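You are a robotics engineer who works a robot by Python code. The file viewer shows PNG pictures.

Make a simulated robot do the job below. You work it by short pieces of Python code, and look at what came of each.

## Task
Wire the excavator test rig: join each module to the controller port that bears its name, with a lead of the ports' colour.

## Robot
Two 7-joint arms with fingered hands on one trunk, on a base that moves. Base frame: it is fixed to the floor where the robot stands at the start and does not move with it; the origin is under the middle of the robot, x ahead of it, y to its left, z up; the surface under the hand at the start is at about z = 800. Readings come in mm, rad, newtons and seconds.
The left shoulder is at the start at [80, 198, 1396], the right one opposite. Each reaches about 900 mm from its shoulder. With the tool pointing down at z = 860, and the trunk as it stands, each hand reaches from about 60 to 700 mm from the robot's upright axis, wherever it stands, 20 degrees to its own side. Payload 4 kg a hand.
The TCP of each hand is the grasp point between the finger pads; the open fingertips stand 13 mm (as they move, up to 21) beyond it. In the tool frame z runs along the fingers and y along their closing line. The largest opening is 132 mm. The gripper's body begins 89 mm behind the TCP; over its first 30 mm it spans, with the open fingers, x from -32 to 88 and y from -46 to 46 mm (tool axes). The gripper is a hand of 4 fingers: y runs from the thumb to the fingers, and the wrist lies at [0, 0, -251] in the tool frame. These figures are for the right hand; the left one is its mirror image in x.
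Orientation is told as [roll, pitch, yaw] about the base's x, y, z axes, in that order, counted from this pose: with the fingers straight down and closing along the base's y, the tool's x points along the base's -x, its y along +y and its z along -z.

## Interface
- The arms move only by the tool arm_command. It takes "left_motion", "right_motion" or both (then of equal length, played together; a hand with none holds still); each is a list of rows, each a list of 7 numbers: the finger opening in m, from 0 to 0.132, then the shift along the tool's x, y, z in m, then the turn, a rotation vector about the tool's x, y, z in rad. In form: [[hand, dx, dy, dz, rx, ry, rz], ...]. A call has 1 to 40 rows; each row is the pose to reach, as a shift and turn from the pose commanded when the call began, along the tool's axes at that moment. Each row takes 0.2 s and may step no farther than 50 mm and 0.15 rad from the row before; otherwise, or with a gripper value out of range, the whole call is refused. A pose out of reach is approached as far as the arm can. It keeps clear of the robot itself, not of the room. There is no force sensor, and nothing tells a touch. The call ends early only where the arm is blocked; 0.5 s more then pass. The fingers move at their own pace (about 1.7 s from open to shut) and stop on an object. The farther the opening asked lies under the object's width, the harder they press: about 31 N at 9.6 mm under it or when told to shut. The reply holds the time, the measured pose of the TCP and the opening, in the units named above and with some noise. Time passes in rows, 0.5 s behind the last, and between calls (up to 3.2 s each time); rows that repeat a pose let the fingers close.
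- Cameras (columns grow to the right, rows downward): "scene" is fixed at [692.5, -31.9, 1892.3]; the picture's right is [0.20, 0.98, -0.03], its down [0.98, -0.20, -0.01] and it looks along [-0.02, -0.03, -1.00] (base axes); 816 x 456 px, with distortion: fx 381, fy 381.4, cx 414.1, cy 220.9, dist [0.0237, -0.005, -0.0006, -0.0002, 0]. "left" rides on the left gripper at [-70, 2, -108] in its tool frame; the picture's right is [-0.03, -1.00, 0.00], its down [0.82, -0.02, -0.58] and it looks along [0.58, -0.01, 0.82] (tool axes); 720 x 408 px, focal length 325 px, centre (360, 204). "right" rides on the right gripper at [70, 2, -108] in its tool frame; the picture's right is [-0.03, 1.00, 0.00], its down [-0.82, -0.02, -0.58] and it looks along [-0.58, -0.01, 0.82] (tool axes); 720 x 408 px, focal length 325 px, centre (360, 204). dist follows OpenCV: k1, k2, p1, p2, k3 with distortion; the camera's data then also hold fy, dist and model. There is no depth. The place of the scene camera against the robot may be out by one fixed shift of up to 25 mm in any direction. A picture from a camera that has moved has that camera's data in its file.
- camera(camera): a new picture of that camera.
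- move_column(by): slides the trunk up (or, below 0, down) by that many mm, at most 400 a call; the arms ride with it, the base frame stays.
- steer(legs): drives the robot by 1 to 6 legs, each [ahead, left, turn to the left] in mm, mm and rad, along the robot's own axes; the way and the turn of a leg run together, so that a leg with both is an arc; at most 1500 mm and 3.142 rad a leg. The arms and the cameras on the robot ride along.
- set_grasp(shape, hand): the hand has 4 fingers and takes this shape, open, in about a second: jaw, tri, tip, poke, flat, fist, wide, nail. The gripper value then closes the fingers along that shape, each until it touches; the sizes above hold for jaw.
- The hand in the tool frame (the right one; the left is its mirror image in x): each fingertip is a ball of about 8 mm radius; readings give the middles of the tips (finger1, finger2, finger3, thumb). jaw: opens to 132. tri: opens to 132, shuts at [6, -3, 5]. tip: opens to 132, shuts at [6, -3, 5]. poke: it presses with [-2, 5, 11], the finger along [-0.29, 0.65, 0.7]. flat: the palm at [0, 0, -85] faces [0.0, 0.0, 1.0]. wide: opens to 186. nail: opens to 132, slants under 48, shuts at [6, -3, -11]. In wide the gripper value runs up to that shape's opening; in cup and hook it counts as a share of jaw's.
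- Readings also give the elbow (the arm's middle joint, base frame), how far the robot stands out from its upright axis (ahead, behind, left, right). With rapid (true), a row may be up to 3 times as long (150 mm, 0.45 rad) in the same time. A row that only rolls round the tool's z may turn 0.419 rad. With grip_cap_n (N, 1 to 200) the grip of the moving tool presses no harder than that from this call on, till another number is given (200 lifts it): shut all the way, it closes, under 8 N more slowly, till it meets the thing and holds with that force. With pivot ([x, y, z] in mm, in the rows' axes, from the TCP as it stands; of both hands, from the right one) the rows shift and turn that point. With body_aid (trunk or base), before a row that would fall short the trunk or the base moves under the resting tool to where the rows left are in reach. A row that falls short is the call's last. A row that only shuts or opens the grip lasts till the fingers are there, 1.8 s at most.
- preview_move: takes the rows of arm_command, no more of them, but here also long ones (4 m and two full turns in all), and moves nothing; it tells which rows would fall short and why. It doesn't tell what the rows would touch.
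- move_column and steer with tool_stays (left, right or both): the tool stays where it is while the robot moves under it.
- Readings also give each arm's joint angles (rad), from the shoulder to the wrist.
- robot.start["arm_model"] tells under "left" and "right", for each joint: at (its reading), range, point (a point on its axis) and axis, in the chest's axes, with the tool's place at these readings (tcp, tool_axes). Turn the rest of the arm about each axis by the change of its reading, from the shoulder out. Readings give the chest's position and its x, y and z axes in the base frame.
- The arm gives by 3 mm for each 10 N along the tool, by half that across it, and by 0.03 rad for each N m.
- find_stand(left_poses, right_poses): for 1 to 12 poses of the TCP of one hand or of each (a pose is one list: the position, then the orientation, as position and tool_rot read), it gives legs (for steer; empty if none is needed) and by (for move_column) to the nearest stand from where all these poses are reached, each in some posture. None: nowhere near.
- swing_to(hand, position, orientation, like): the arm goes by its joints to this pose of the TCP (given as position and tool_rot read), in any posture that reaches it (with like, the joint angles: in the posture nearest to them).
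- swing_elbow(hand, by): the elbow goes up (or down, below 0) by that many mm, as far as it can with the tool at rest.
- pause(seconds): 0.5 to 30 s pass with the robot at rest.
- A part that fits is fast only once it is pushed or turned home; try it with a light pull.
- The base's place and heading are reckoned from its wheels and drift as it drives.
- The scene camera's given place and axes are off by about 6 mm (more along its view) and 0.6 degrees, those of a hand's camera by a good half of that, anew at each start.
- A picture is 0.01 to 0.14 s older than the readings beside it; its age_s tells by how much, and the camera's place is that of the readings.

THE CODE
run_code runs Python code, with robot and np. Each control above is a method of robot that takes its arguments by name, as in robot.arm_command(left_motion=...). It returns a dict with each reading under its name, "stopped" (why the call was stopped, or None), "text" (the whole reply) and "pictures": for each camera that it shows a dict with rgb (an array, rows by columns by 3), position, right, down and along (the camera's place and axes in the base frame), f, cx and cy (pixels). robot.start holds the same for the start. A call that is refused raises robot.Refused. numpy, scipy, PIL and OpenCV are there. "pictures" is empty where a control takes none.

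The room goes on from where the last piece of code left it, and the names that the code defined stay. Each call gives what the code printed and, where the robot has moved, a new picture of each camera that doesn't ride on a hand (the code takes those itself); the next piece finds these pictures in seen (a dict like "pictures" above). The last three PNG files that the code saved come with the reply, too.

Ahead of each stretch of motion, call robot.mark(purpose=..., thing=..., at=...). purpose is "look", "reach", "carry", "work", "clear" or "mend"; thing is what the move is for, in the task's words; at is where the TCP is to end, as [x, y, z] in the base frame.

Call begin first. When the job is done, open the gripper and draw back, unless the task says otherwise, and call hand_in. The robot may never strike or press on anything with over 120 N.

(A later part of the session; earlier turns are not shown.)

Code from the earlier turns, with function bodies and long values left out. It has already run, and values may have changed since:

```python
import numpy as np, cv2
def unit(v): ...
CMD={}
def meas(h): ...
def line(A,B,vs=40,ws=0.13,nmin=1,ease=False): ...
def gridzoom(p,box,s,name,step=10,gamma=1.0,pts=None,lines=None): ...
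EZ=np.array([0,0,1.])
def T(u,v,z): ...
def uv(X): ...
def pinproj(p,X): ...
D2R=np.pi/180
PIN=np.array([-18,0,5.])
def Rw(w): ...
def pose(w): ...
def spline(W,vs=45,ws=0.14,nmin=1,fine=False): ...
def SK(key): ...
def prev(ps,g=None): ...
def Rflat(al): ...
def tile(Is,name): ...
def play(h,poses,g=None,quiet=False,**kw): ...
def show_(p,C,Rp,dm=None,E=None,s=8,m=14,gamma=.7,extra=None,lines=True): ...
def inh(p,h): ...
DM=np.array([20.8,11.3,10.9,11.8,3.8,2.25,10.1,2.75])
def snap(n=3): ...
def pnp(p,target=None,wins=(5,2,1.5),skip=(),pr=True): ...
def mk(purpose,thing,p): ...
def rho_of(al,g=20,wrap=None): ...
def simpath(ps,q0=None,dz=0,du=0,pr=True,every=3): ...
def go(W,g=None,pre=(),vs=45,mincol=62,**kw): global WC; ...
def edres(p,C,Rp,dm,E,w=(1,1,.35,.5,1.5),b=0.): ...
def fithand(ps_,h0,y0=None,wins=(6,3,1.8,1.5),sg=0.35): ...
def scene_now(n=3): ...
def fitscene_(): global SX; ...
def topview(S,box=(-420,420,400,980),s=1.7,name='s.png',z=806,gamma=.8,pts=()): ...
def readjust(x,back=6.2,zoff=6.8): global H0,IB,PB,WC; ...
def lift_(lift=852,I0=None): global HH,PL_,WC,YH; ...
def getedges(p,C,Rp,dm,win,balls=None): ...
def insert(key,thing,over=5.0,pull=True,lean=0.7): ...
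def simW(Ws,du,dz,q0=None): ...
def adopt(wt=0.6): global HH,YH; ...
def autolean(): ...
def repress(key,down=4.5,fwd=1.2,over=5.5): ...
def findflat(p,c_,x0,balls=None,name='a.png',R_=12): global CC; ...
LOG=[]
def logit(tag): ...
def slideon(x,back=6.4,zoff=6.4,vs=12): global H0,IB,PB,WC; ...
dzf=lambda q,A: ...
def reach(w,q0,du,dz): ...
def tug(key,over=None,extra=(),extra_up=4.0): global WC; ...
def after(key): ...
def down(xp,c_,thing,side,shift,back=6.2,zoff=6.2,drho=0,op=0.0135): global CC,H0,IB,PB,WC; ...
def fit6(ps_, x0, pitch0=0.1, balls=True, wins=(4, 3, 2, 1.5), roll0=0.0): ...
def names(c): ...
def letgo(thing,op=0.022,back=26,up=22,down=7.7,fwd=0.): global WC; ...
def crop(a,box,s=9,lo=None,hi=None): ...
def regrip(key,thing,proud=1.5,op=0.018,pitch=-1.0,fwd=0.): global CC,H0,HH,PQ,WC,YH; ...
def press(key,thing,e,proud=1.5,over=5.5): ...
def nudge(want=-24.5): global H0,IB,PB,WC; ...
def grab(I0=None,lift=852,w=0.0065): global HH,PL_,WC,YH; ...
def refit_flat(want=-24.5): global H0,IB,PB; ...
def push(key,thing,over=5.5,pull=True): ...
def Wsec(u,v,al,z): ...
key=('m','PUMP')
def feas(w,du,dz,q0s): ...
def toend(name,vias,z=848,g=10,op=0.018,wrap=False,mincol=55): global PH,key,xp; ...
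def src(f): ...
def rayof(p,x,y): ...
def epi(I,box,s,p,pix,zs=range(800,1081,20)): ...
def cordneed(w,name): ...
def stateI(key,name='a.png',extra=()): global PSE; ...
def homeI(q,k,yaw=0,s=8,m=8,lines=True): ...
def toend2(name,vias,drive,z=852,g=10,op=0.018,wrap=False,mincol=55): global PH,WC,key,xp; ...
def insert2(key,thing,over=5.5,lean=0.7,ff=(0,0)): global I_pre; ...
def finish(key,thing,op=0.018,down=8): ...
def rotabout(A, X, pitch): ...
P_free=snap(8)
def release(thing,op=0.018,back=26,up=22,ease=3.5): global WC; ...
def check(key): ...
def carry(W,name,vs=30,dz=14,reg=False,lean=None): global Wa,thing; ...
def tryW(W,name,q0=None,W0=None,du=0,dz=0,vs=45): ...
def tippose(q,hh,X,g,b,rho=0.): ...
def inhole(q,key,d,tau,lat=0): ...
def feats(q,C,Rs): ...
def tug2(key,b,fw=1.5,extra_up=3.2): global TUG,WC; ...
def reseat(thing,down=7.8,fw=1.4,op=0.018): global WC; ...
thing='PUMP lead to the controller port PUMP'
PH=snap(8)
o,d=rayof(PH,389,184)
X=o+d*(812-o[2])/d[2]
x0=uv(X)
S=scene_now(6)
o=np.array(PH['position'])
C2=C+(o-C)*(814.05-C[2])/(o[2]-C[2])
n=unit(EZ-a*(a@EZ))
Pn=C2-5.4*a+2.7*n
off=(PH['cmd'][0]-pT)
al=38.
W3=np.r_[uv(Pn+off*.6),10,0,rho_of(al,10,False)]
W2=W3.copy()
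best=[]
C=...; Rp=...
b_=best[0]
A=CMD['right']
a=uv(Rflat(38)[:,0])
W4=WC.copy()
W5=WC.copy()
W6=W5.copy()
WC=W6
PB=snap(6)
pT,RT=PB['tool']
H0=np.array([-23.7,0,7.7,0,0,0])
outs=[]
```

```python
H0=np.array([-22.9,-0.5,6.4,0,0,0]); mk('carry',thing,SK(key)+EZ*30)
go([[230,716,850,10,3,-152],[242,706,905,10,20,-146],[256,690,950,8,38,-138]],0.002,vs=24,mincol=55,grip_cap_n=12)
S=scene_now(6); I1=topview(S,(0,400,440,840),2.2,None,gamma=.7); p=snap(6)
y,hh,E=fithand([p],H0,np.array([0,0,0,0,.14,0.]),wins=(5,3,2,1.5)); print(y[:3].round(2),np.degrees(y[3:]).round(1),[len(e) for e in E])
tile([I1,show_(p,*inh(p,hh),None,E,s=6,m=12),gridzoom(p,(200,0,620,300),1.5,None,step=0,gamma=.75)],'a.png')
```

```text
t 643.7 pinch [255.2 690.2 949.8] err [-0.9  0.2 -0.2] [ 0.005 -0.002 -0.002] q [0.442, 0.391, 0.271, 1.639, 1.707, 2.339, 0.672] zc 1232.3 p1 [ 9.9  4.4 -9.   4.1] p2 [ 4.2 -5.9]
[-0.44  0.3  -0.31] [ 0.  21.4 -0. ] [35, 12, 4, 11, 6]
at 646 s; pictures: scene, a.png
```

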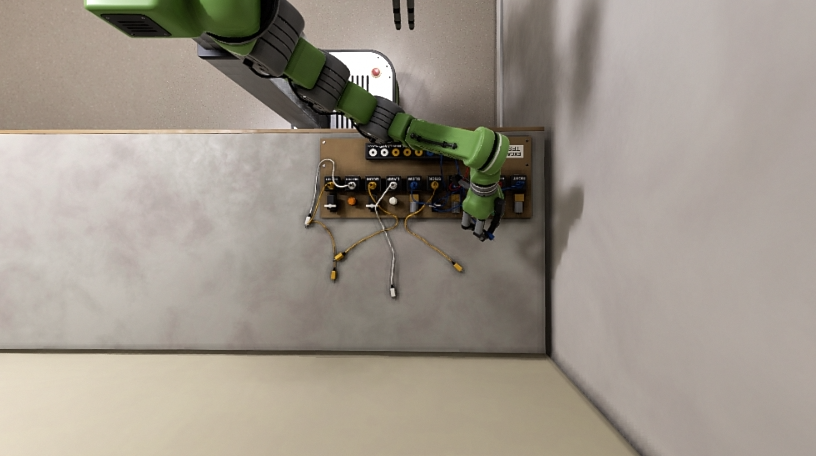

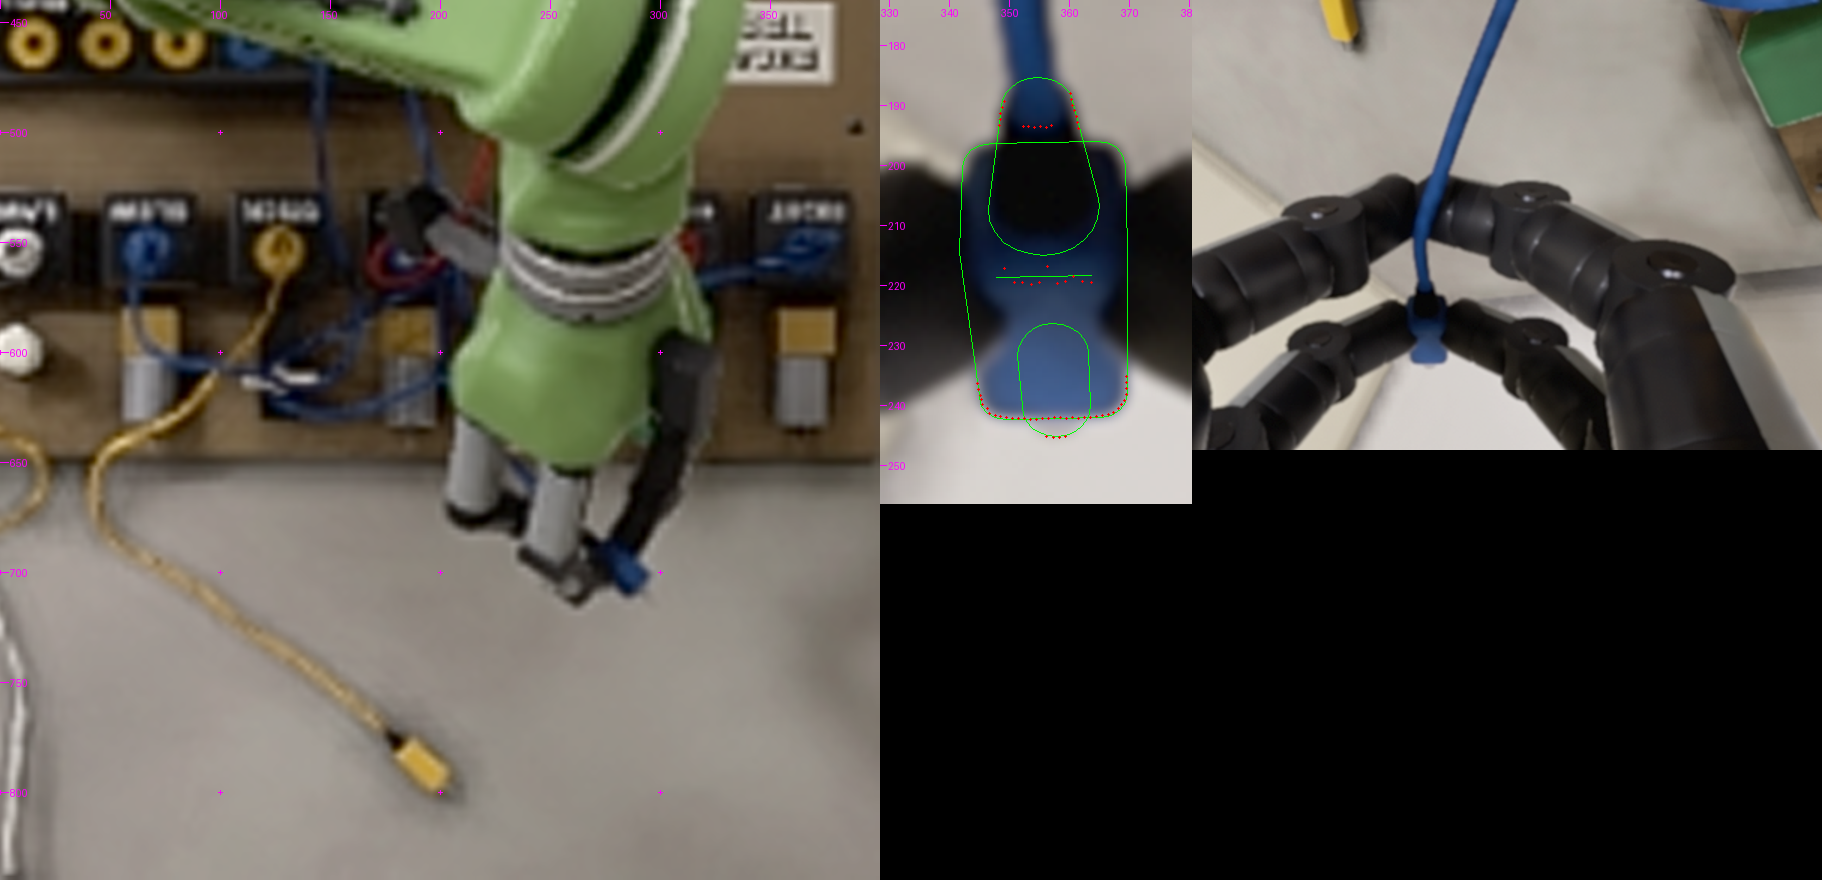

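```python
S=scene_now(16); I1=topview(S,(60,220,560,670),6,None,z=845,gamma=.55)
def cropat(q,X,w=45,h=35,s=5):
    c=pinproj(q,np.array([X]))[0]; x0,y0=int(max(c[0]-w,0)),int(max(c[1]-h,0)); x1,y1=int(min(c[0]+w,720)),int(min(c[1]+h,408))
    return gridzoom(q,(x0,y0,x1,y1),s,None,step=10,gamma=.6) if x1-x0>10 and y1-y0>10 else None
Is=[cropat(pnp(P_free,('c','RIGHT'),pr=False),T(129,612,845)),cropat(LOG[3][2],T(-47,612,845),50,45,4.5)]
tile([I1]+[i for i in Is if i],'a.png')
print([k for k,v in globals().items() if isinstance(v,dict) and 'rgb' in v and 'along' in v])
```

```text
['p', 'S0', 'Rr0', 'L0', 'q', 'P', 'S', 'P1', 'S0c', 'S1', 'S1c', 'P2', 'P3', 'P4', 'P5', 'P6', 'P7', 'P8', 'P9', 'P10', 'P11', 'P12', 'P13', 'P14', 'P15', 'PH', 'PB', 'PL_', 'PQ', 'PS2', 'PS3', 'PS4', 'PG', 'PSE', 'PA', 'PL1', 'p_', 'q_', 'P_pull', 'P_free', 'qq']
at 649 s; pictures: a.png
```

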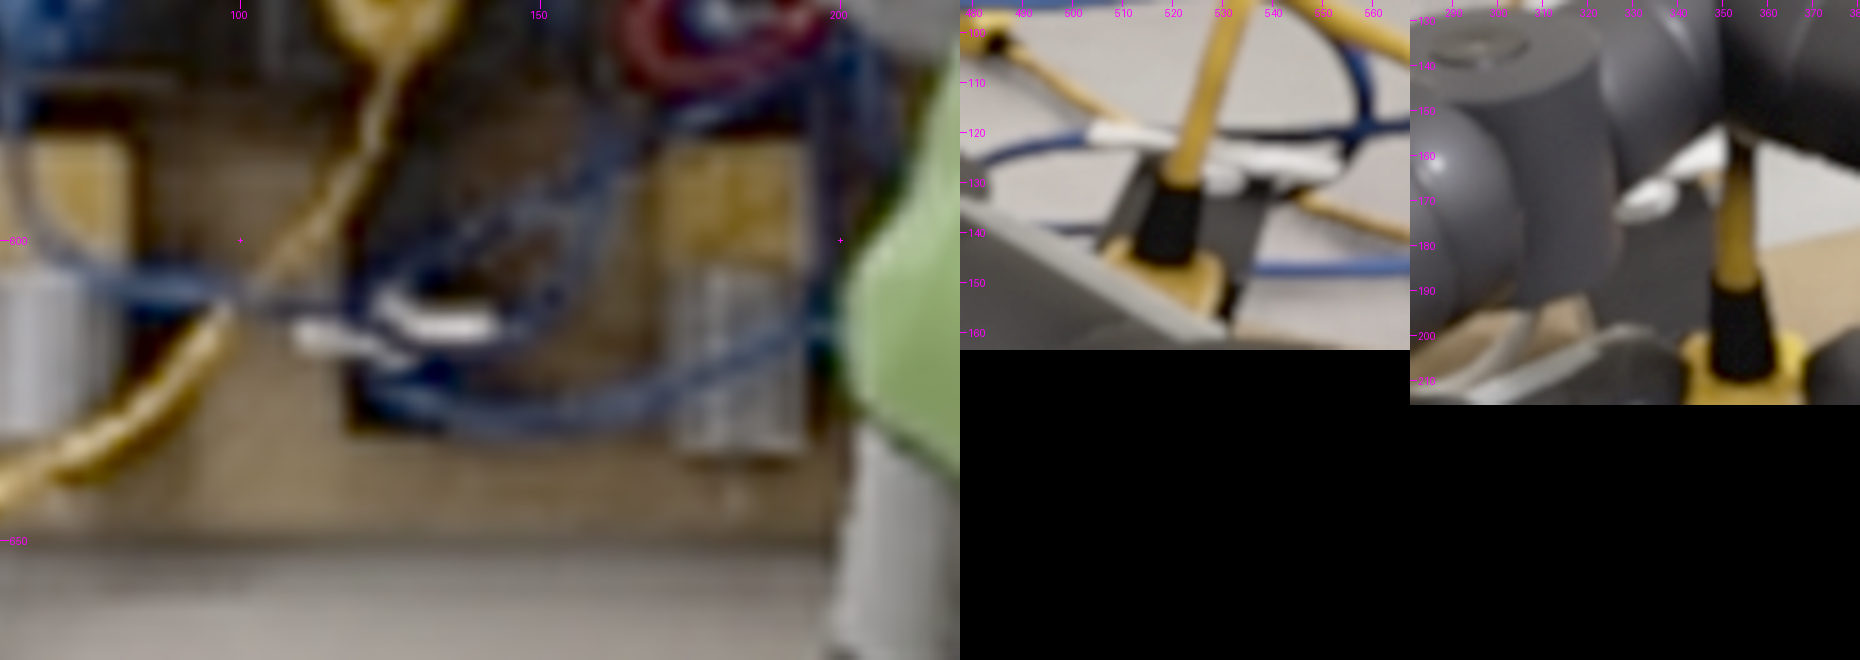

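```python
YH=y.copy(); HH=hh.copy(); HK=T(121,613,845)
def bootd(w):
    R=Rw(np.array(w,float)); B=T(*w[:3])+R@np.array([36,0,-10.]); return round(float(np.linalg.norm(B-HK))),uv(B).round(),round(float(np.degrees(np.arctan2(*(uv(B-HK)[:2])))))
print(bootd([212,745,1025,16,46,-140]),bootd(WC))
for gs in ((8,-5,-22,-38),(8,0,-12,-25),(8,-10,-30,-50)):
  for b in (30,40):
    W=[[185,778,945,gs[0],b,20-gs[0]-180],[45,775,945,gs[1],b,-25-gs[1]-180],[-40,705,945,gs[2],b,-58-gs[2]-180],[-68,632,945,gs[3],b,-80-gs[3]-180]]
    print(gs,b,tryW(W,'PUMP'),[bootd(w)[0] for w in W],bootd(W[-1]))
```

```text
(211, array([ 182.,  726., 1012.]), 29) (154, array([228., 666., 941.]), 64)
(8, -5, -22, -38) 30 (np.int64(0), 46, 946, 17, array([ 0.75, -0.78,  1.51,  1.46,  1.27,  2.84,  2.18]), 360) [168, 169, 176, 180] (180, array([-32., 625., 940.]), -86)
(8, -5, -22, -38) 40 (np.int64(0), 48, 918, 16, array([ 0.63, -0.66,  1.27,  1.6 ,  1.05,  2.84,  2.18]), 362) [166, 168, 174, 179] (179, array([-32., 626., 935.]), -85)
(8, 0, -12, -25) 30 (np.int64(0), 55, 938, 17, array([ 0.77, -0.69,  1.26,  1.75,  1.3 ,  2.84,  2.15]), 359) [168, 170, 177, 182] (182, array([-32., 624., 943.]), -86)
(8, 0, -12, -25) 40 (np.int64(0), 71, 911, 17, array([ 0.64, -0.47,  0.83,  2.02,  1.08,  2.84,  2.12]), 360) [166, 168, 175, 180] (180, array([-32., 624., 939.]), -86)
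(8, -10, -30, -50) 30 (np.int64(1), 46, 951, 17, array([ 0.76, -0.79,  1.64,  1.25,  1.26,  2.84,  2.19]), 361) [168, 169, 175, 179] (179, array([-32., 625., 938.]), -85)
(8, -10, -30, -50) 40 (np.int64(0), 38, 925, 16, array([ 0.65, -0.77,  1.63,  1.17,  1.08,  2.84,  2.24]), 364) [166, 168, 174, 178] (178, array([-33., 626., 933.]), -85)
at 649 s; pictures: none, as the robot has not moved
```

```python
W=[[185,772,948,8,38,-168],[45,770,948,0,38,-205],[-36,700,948,-12,38,-226],[-62,630,948,-25,38,-235]]
ps=spline([WC]+[np.array(w,float) for w in W],vs=32,ws=.146); simpath(ps,every=4); print([bootd(w)[0] for w in W])
mk('mend',thing,pose(np.array(W[-1],float))[0]); go(W,0.002,vs=32,mincol=55,grip_cap_n=12)
S=scene_now(10); I1=topview(S,(-60,280,500,760),3.2,None,z=845,gamma=.6); p=snap(6)
tile([I1,gridzoom(p,(200,0,620,300),1.8,None,step=0,gamma=.75)],'a.png')
```

```text
0 [0.48 0.41 0.25 1.64 1.75 2.31 0.74] dq 0.07 col 174 elb [ -9. 422. 967.] wr [ 214.  540. 1143.] 
4 [0.69 0.37 0.21 1.77 1.89 2.25 1.17] dq 0.09 col 170 elb [-45. 446. 953.] wr [ 144.  602. 1139.] 
8 [0.82 0.21 0.23 1.98 1.81 2.38 1.49] dq 0.08 col 157 elb [-88. 433. 932.] wr [  67.  599. 1140.] 
12 [0.84 0.02 0.31 2.18 1.51 2.63 1.74] dq 0.13 col 142 elb [-124.  398.  917.] wr [  15.  555. 1142.] 
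16 [ 0.65 -0.55  0.99  1.91  1.12  2.84  2.15] dq 0.15 col 62 elb [-171.  340.  953.] wr [  21.  486. 1144.] 
[163, 166, 172, 177]
t 653.4 pinch [-62.3 628.8 948.4] err [-0.3 -1.1  0.3] [-0.003 -0.004  0.003] q [0.644, -0.541, 0.981, 1.927, 1.072, 2.88, 2.108] zc 1231.6 p1 [ 9.9  4.4 -9.   4.1] p2 [ 4.2 -5.9]
at 655 s; pictures: scene, a.png
```

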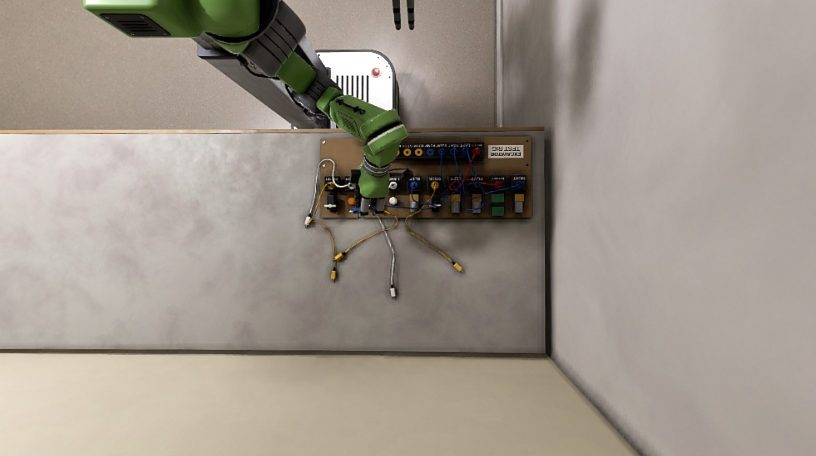

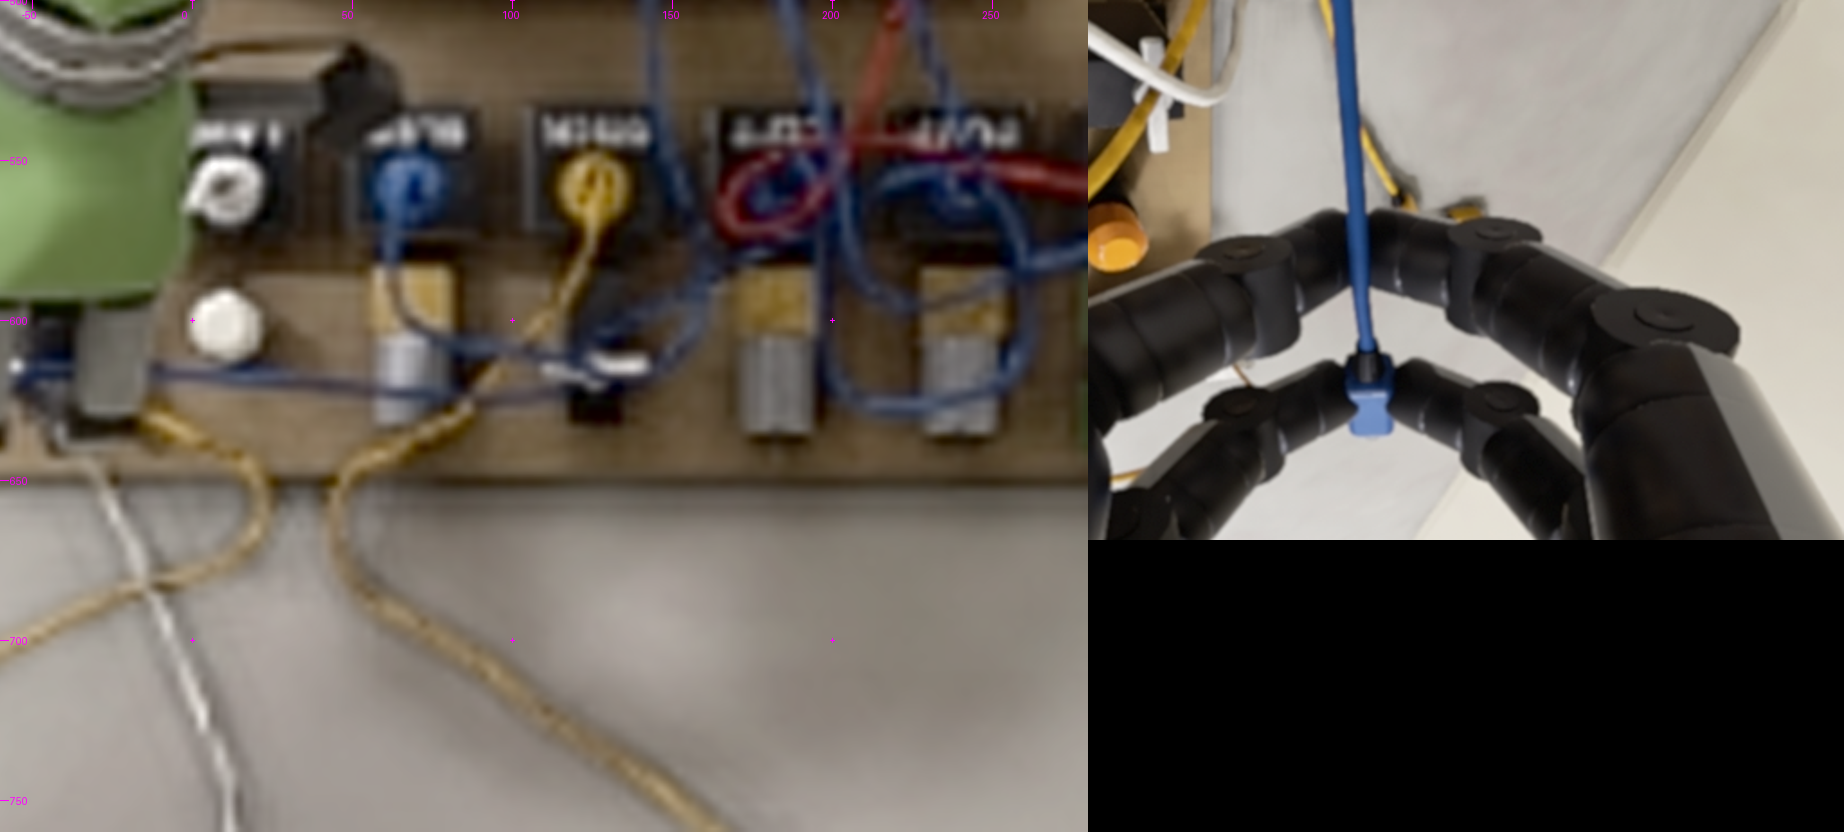

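```python
S=scene_now(24); topview(S,(60,220,560,670),9,'a.png',z=845,gamma=.5)
```

```text
at 655 s; pictures: a.png
```

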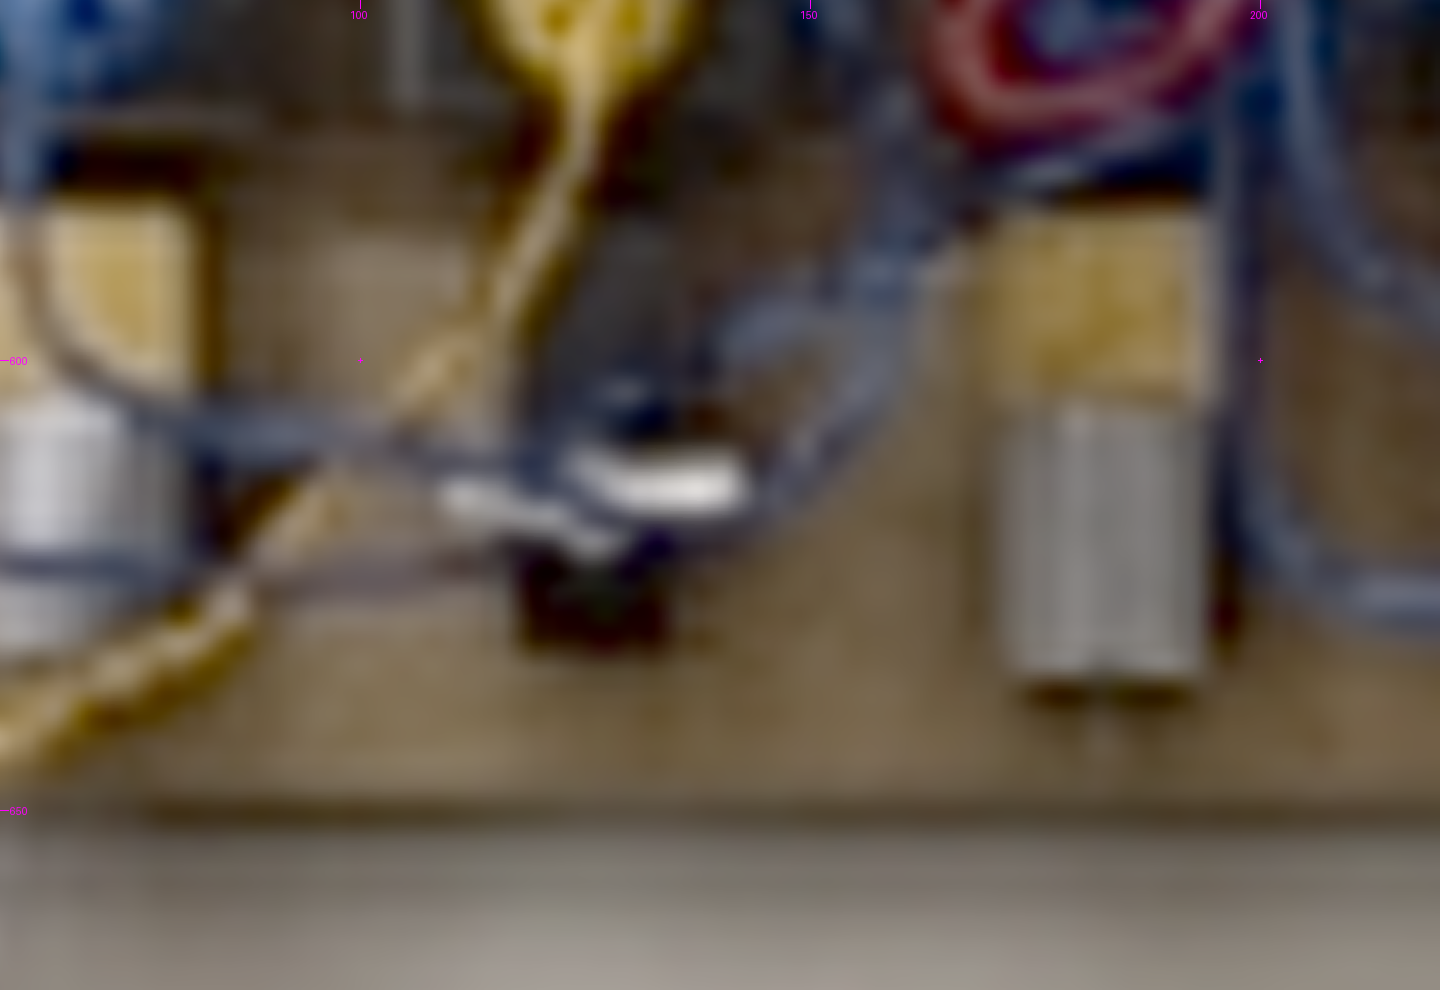

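```python
w=[-84,620,936,-22,40,-240]; print(bootd(w),tryW([w],'PUMP'))
go([w],0.002,vs=10,mincol=50,grip_cap_n=12)
S=scene_now(12); I1=topview(S,(-60,280,500,760),3.2,None,z=845,gamma=.6); p=snap(6)
tile([I1,gridzoom(p,(200,0,620,300),1.8,None,step=0,gamma=.75)],'a.png')
```

```text
(190, array([-48., 613., 932.]), -90) (np.int64(0), 66, 929, 1, array([ 0.65, -0.51,  0.73,  2.17,  1.19,  2.74,  2.26]), 372)
t 656.4 pinch [-80.5 620.2 935.9] err [ 3.5  0.2 -0. ] [-0.002  0.001  0.001] q [0.646, -0.532, 0.75, 2.155, 1.222, 2.714, 2.299] zc 1231.8 p1 [  9.9   4.4 -10.    4.1] p2 [ 4.2 -5.9]
at 659 s; pictures: scene, a.png
```

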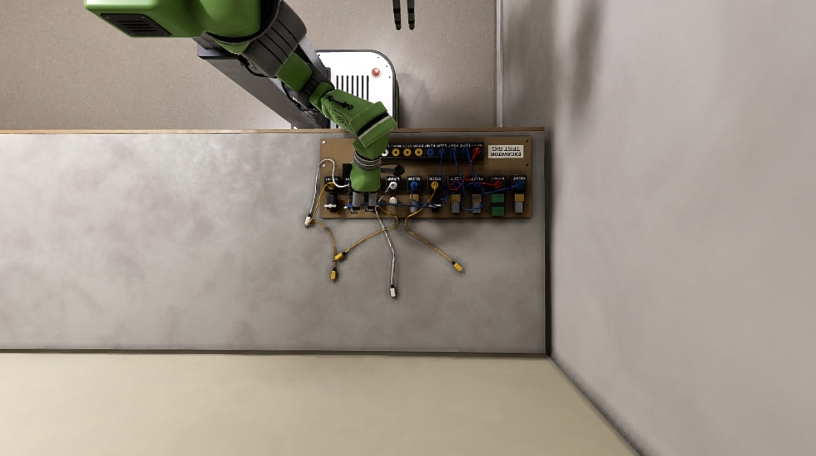

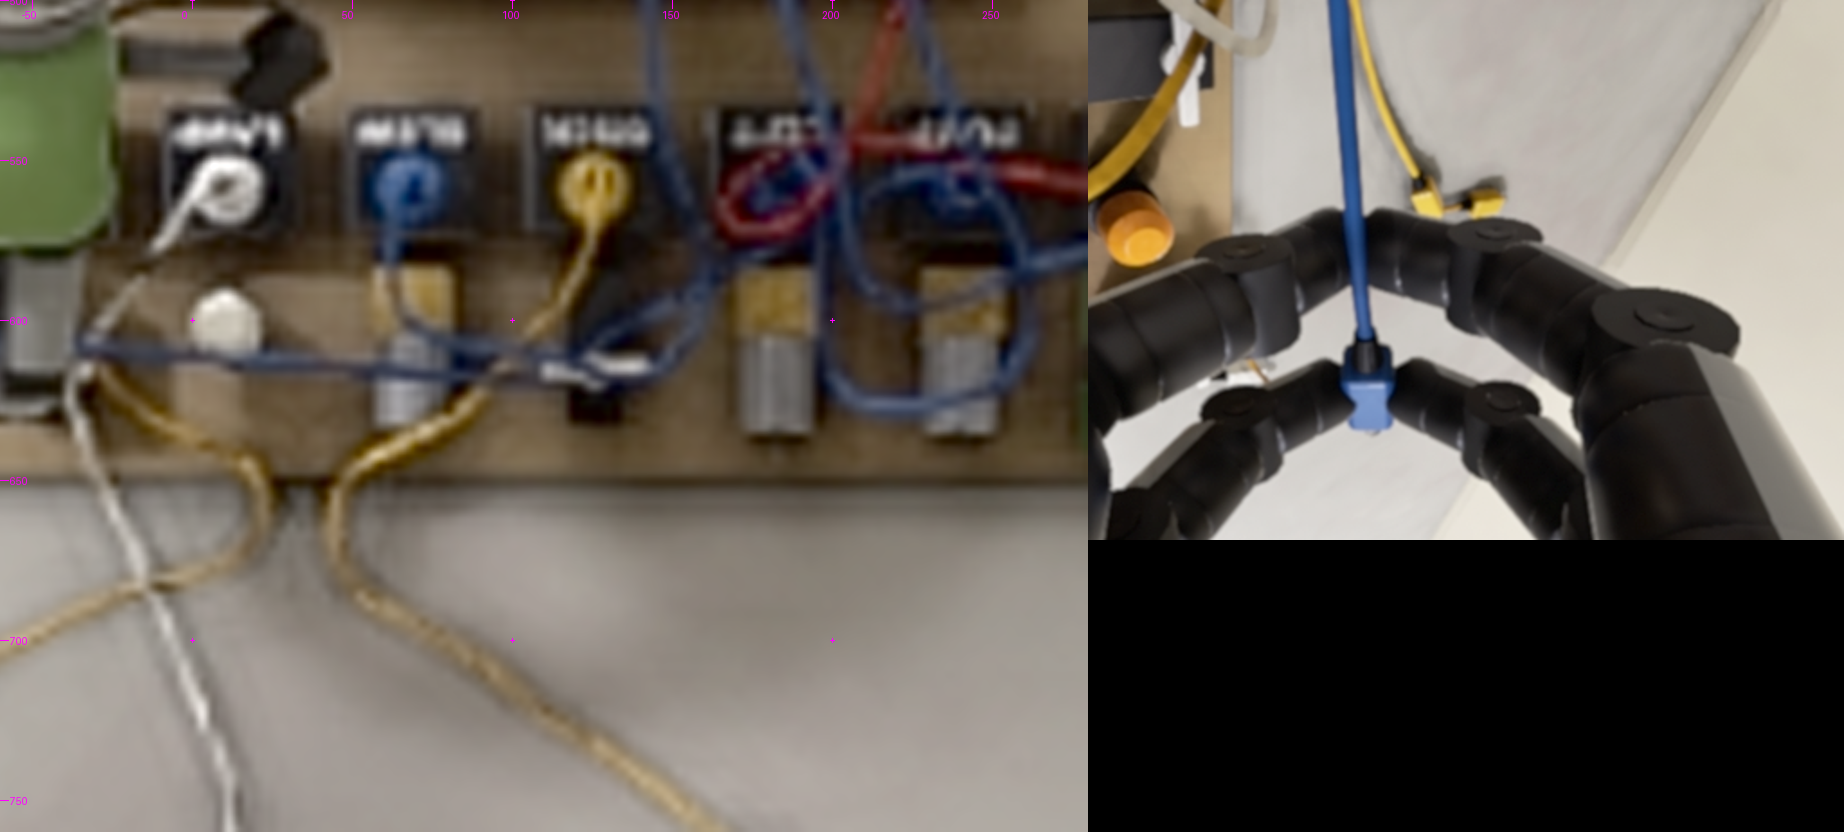

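```python
def Wpull(dist,head=-72,z=827,b=8,g=0):
    w=np.array([0,0,z,g,b,head-g-180.]); R=Rw(w); ex=uv(R@np.array([36,0,-10.])); dzz=z+ex[2]-845; r=np.sqrt(dist**2-dzz**2)
    w[0]=121+r*np.sin(head*D2R)-ex[0]; w[1]=613+r*np.cos(head*D2R)-ex[1]; return w
W=[[-70,640,932,-18,36,-238],Wpull(172,-72,885,22,-8),Wpull(176,-72,845,12,-2),Wpull(181)]
print([np.round(w,0) for w in W],[bootd(w) for w in W]); ps=spline([WC]+[np.array(w,float) for w in W],vs=22,ws=.146); simpath(ps,every=2); print(prev(ps))
```

```text
[array([ -70,  640,  932,  -18,   36, -238]), array([ -72.,  678.,  885.,   -8.,   22., -244.]), array([ -81.,  680.,  845.,   -2.,   12., -250.]), array([ -85.,  681.,  827.,    0.,    8., -252.])] [(177, array([-34., 629., 929.]), -84), (172, array([-37., 664., 888.]), -72), (176, array([-46., 667., 852.]), -72), (181, array([-51., 669., 835.]), -72)]
0 [ 0.69 -0.51  0.77  2.12  1.27  2.71  2.24] dq 0.06 col 69 elb [-186.  329.  932.] wr [  -4.  478. 1130.] 
2 [ 0.91 -0.39  0.74  2.05  1.54  2.71  2.07] dq 0.13 col 92 elb [-167.  352.  931.] wr [ -25.  535. 1133.] 
4 [ 1.08 -0.32  0.71  1.94  1.72  2.77  1.98] dq 0.08 col 107 elb [-162.  371.  931.] wr [ -46.  588. 1115.] 
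6 [ 1.19 -0.27  0.71  1.78  1.8   2.83  1.89] dq 0.08 col 115 elb [-162.  384.  933.] wr [ -65.  631. 1087.] 
7 [ 1.21 -0.26  0.7   1.75  1.81  2.84  1.88] dq 0.04 col 117 elb [-162.  387.  933.] wr [ -68.  640. 1080.] 
True
at 663 s; pictures: scene
```

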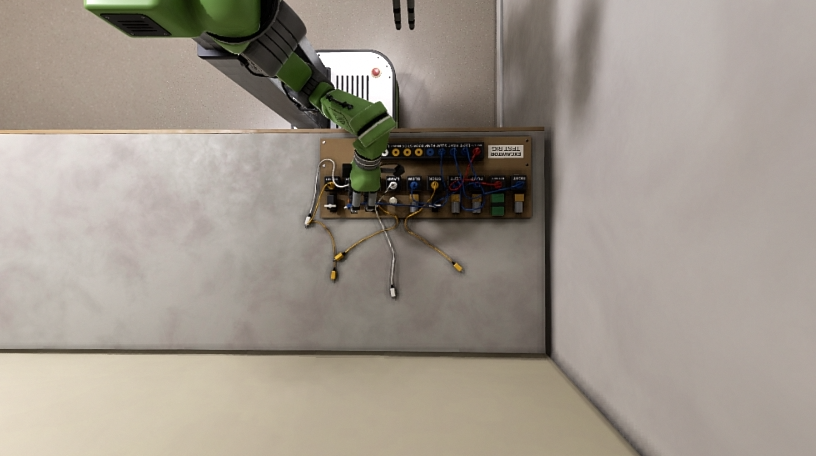

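```python
go(W,0.002,vs=22,mincol=55,grip_cap_n=12)
def lookhook():
    global S,p
    S=scene_now(12); I1=topview(S,(-60,280,520,720),3.4,None,z=845,gamma=.55); p=snap(4)
    tile([I1,gridzoom(p,(200,0,620,300),1.7,None,step=0,gamma=.75)],'a.png')
lookhook()
```

```text
t 667.9 pinch [-86.6 681.8 828.4] err [-1.4  0.6  1.4] [-0.002  0.003  0.003] q [1.213, -0.257, 0.679, 1.761, 1.833, 2.819, 1.902] zc 1233.8 p1 [ 11.1   4.6 -11.4   4.5] p2 [ 4.2 -5.9]
at 670 s; pictures: scene, a.png
```

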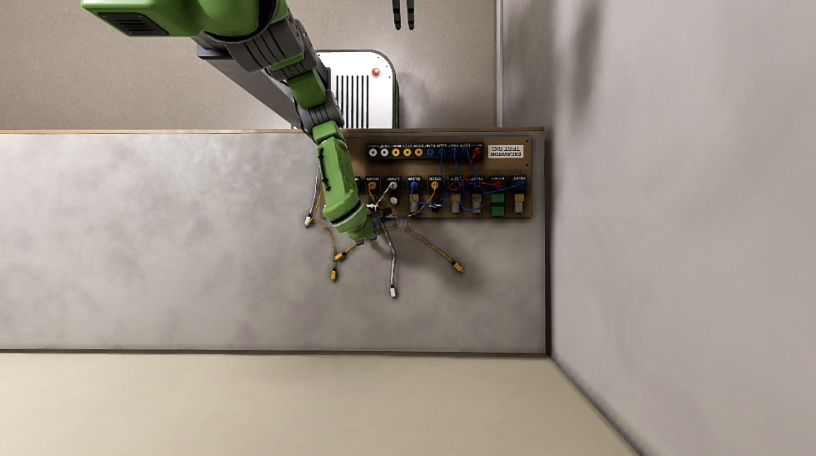

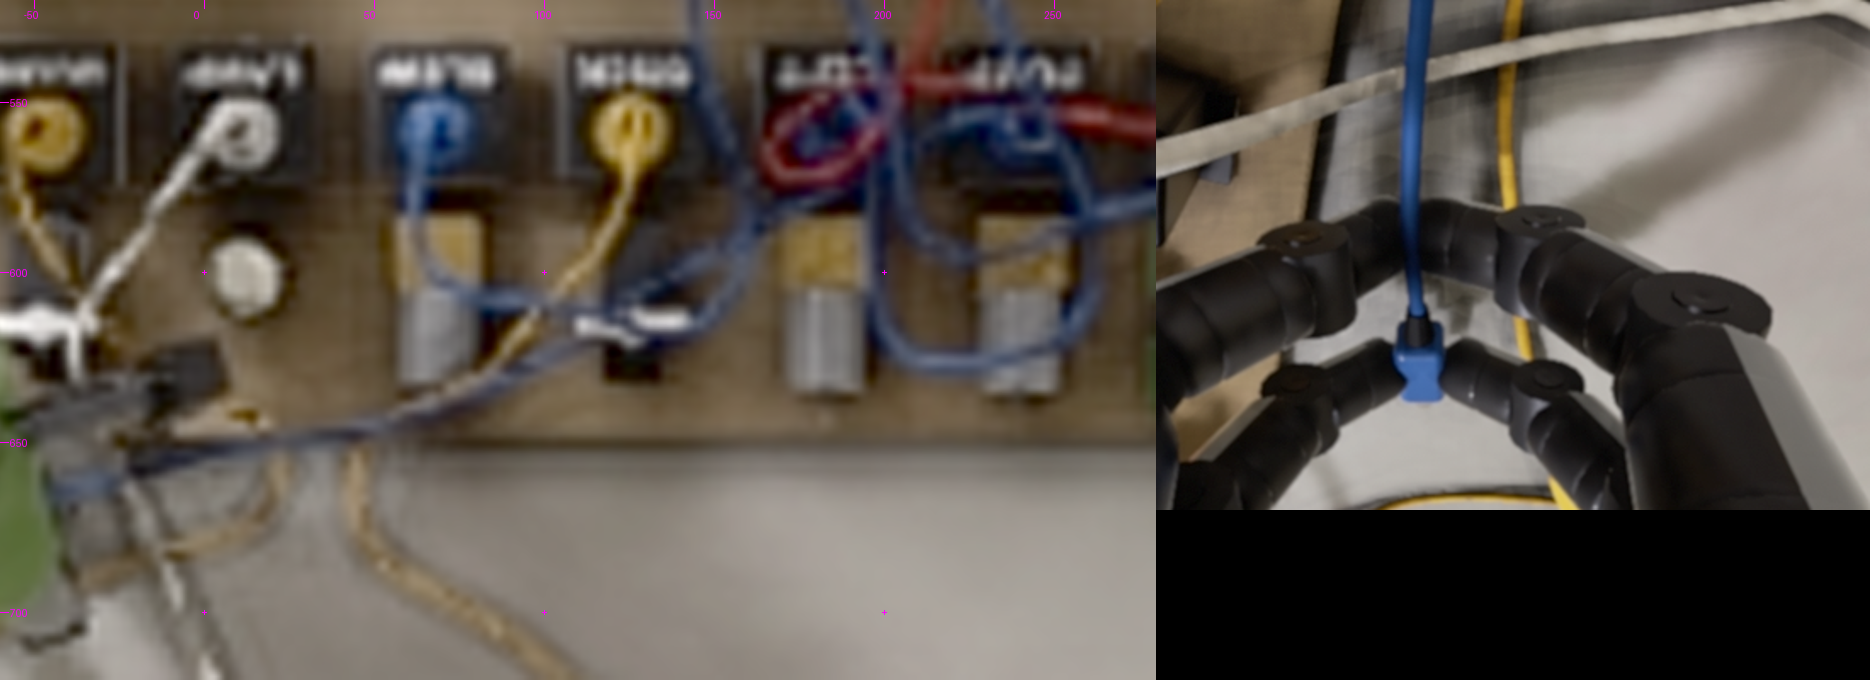

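```python
w=Wpull(191,-75); print(w)
A=CMD['right']; B=pose(w); play('right',[A]+line(A,B,vs=5,ws=.1),0.002,grip_cap_n=200); WC=w; lookhook()
```

```text
[ -98.042  672.993  827.       0.       8.    -255.   ]
t 674.8 pinch [-96.5 672.6 827.1] err [ 1.5 -0.4  0.1] [-0.002 -0.     0.002] q [1.239, -0.307, 0.703, 1.78, 1.864, 2.789, 1.957] zc 1237.6 p1 [ 10.3   3.7 -10.9   4.8] p2 [ 4.2 -4.8]
at 675 s; pictures: scene, a.png
```

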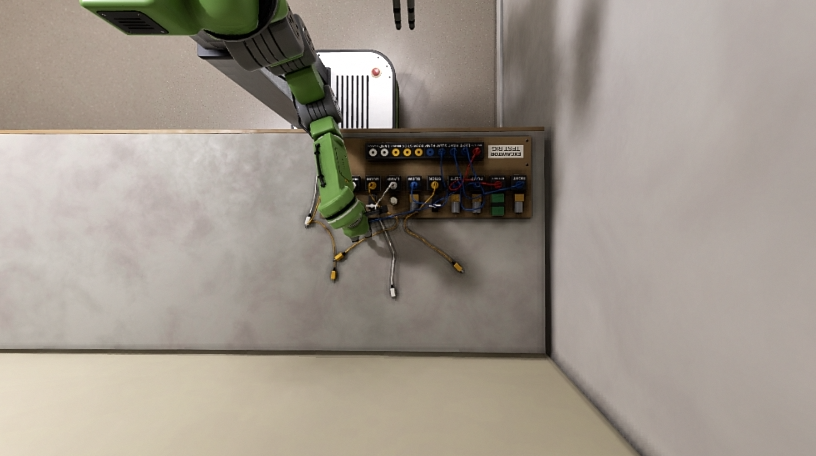

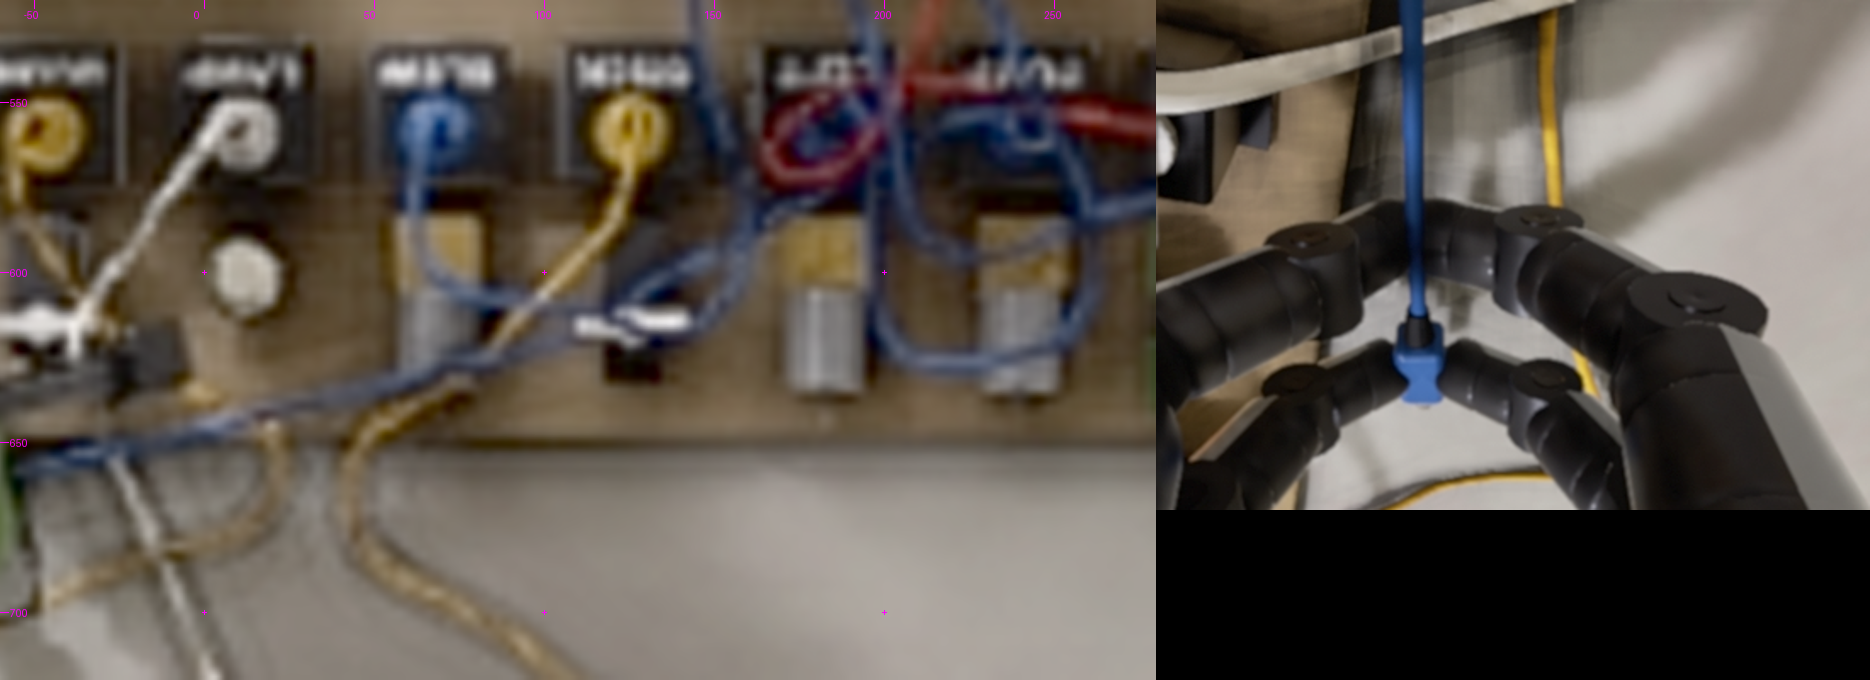

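```python
S=scene_now(30); I1=topview(S,(80,270,530,650),8,None,z=845,gamma=.5); I1.save('a.png')
```

```text
at 675 s; pictures: a.png
```

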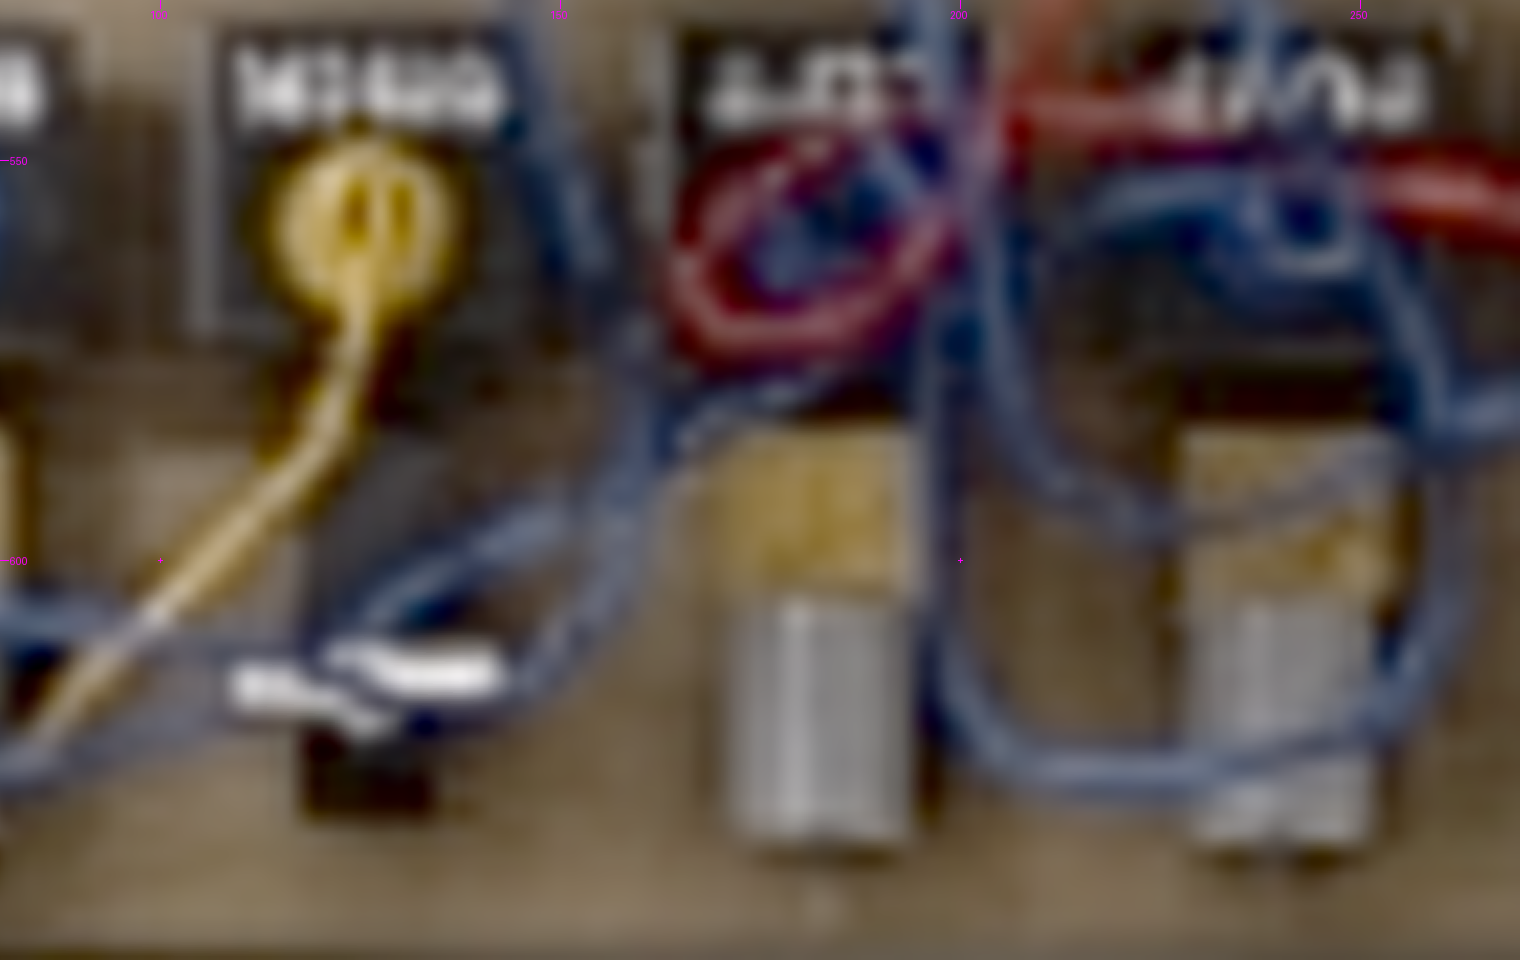

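```python
p0=snap(6); m0=meas('right')[0]
w=Wpull(195,-75); play('right',line(CMD['right'],pose(w),vs=2.1,ws=.1),0.002,grip_cap_n=200); WC=w; lookhook(); print(uv(meas('right')[0]-m0))
g=lambda p,b:cv2.cvtColor(p['rgb'].astype(np.uint8),cv2.COLOR_RGB2GRAY)[b[1]:b[3],b[0]:b[2]].astype(np.float32)
for b in ((120,60,330,130),(335,180,380,245)): print(cv2.phaseCorrelate(g(p0,b),g(p,b),cv2.createHanningWindow((b[2]-b[0],b[3]-b[1]),cv2.CV_32F)))
```

```text
t 675.6 pinch [-99.8 674.  826.7] err [ 2.1 -0.  -0.3] [-0.    -0.     0.002] q [1.251, -0.309, 0.702, 1.782, 1.869, 2.787, 1.948] zc 1237.6 p1 [ 10.3   3.7 -10.9   4.8] p2 [ 4.2 -4.8]
[-3.289  1.388 -0.4  ]
((-4.73405233951388, -13.387180296549566), 0.7442292869091034)
((0.3090655293337008, 0.06168719461260963), 1.0048529392407264)
at 676 s; pictures: scene, a.png
```

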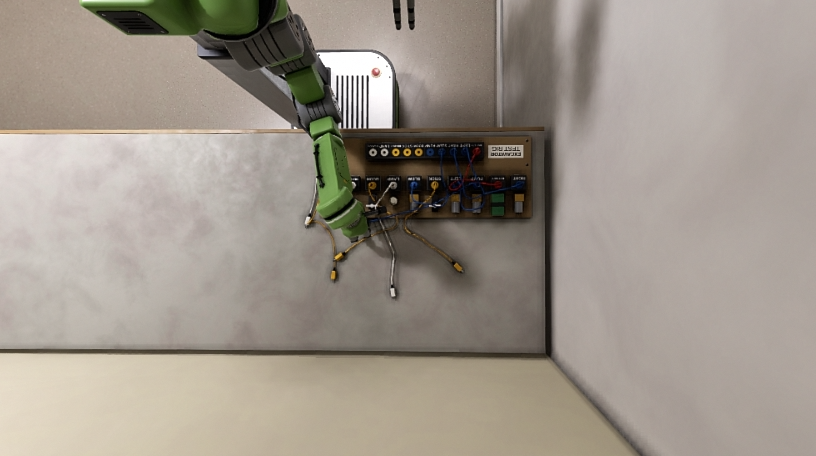

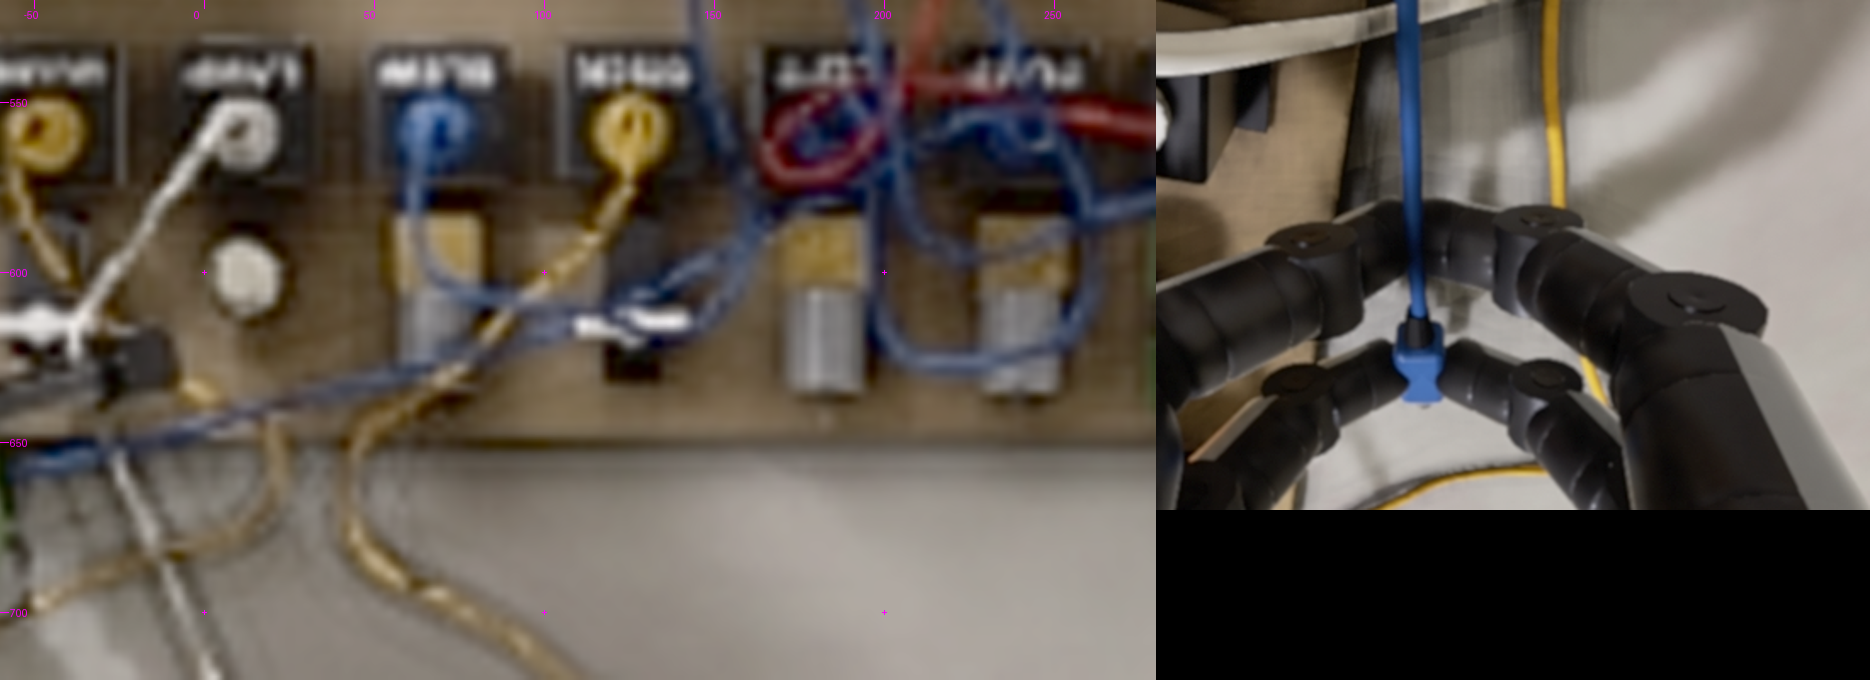

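```python
S=scene_now(30); I1=topview(S,(80,270,530,650),8,None,z=845,gamma=.5); I1.save('a.png')
```

```text
at 676 s; pictures: a.png
```

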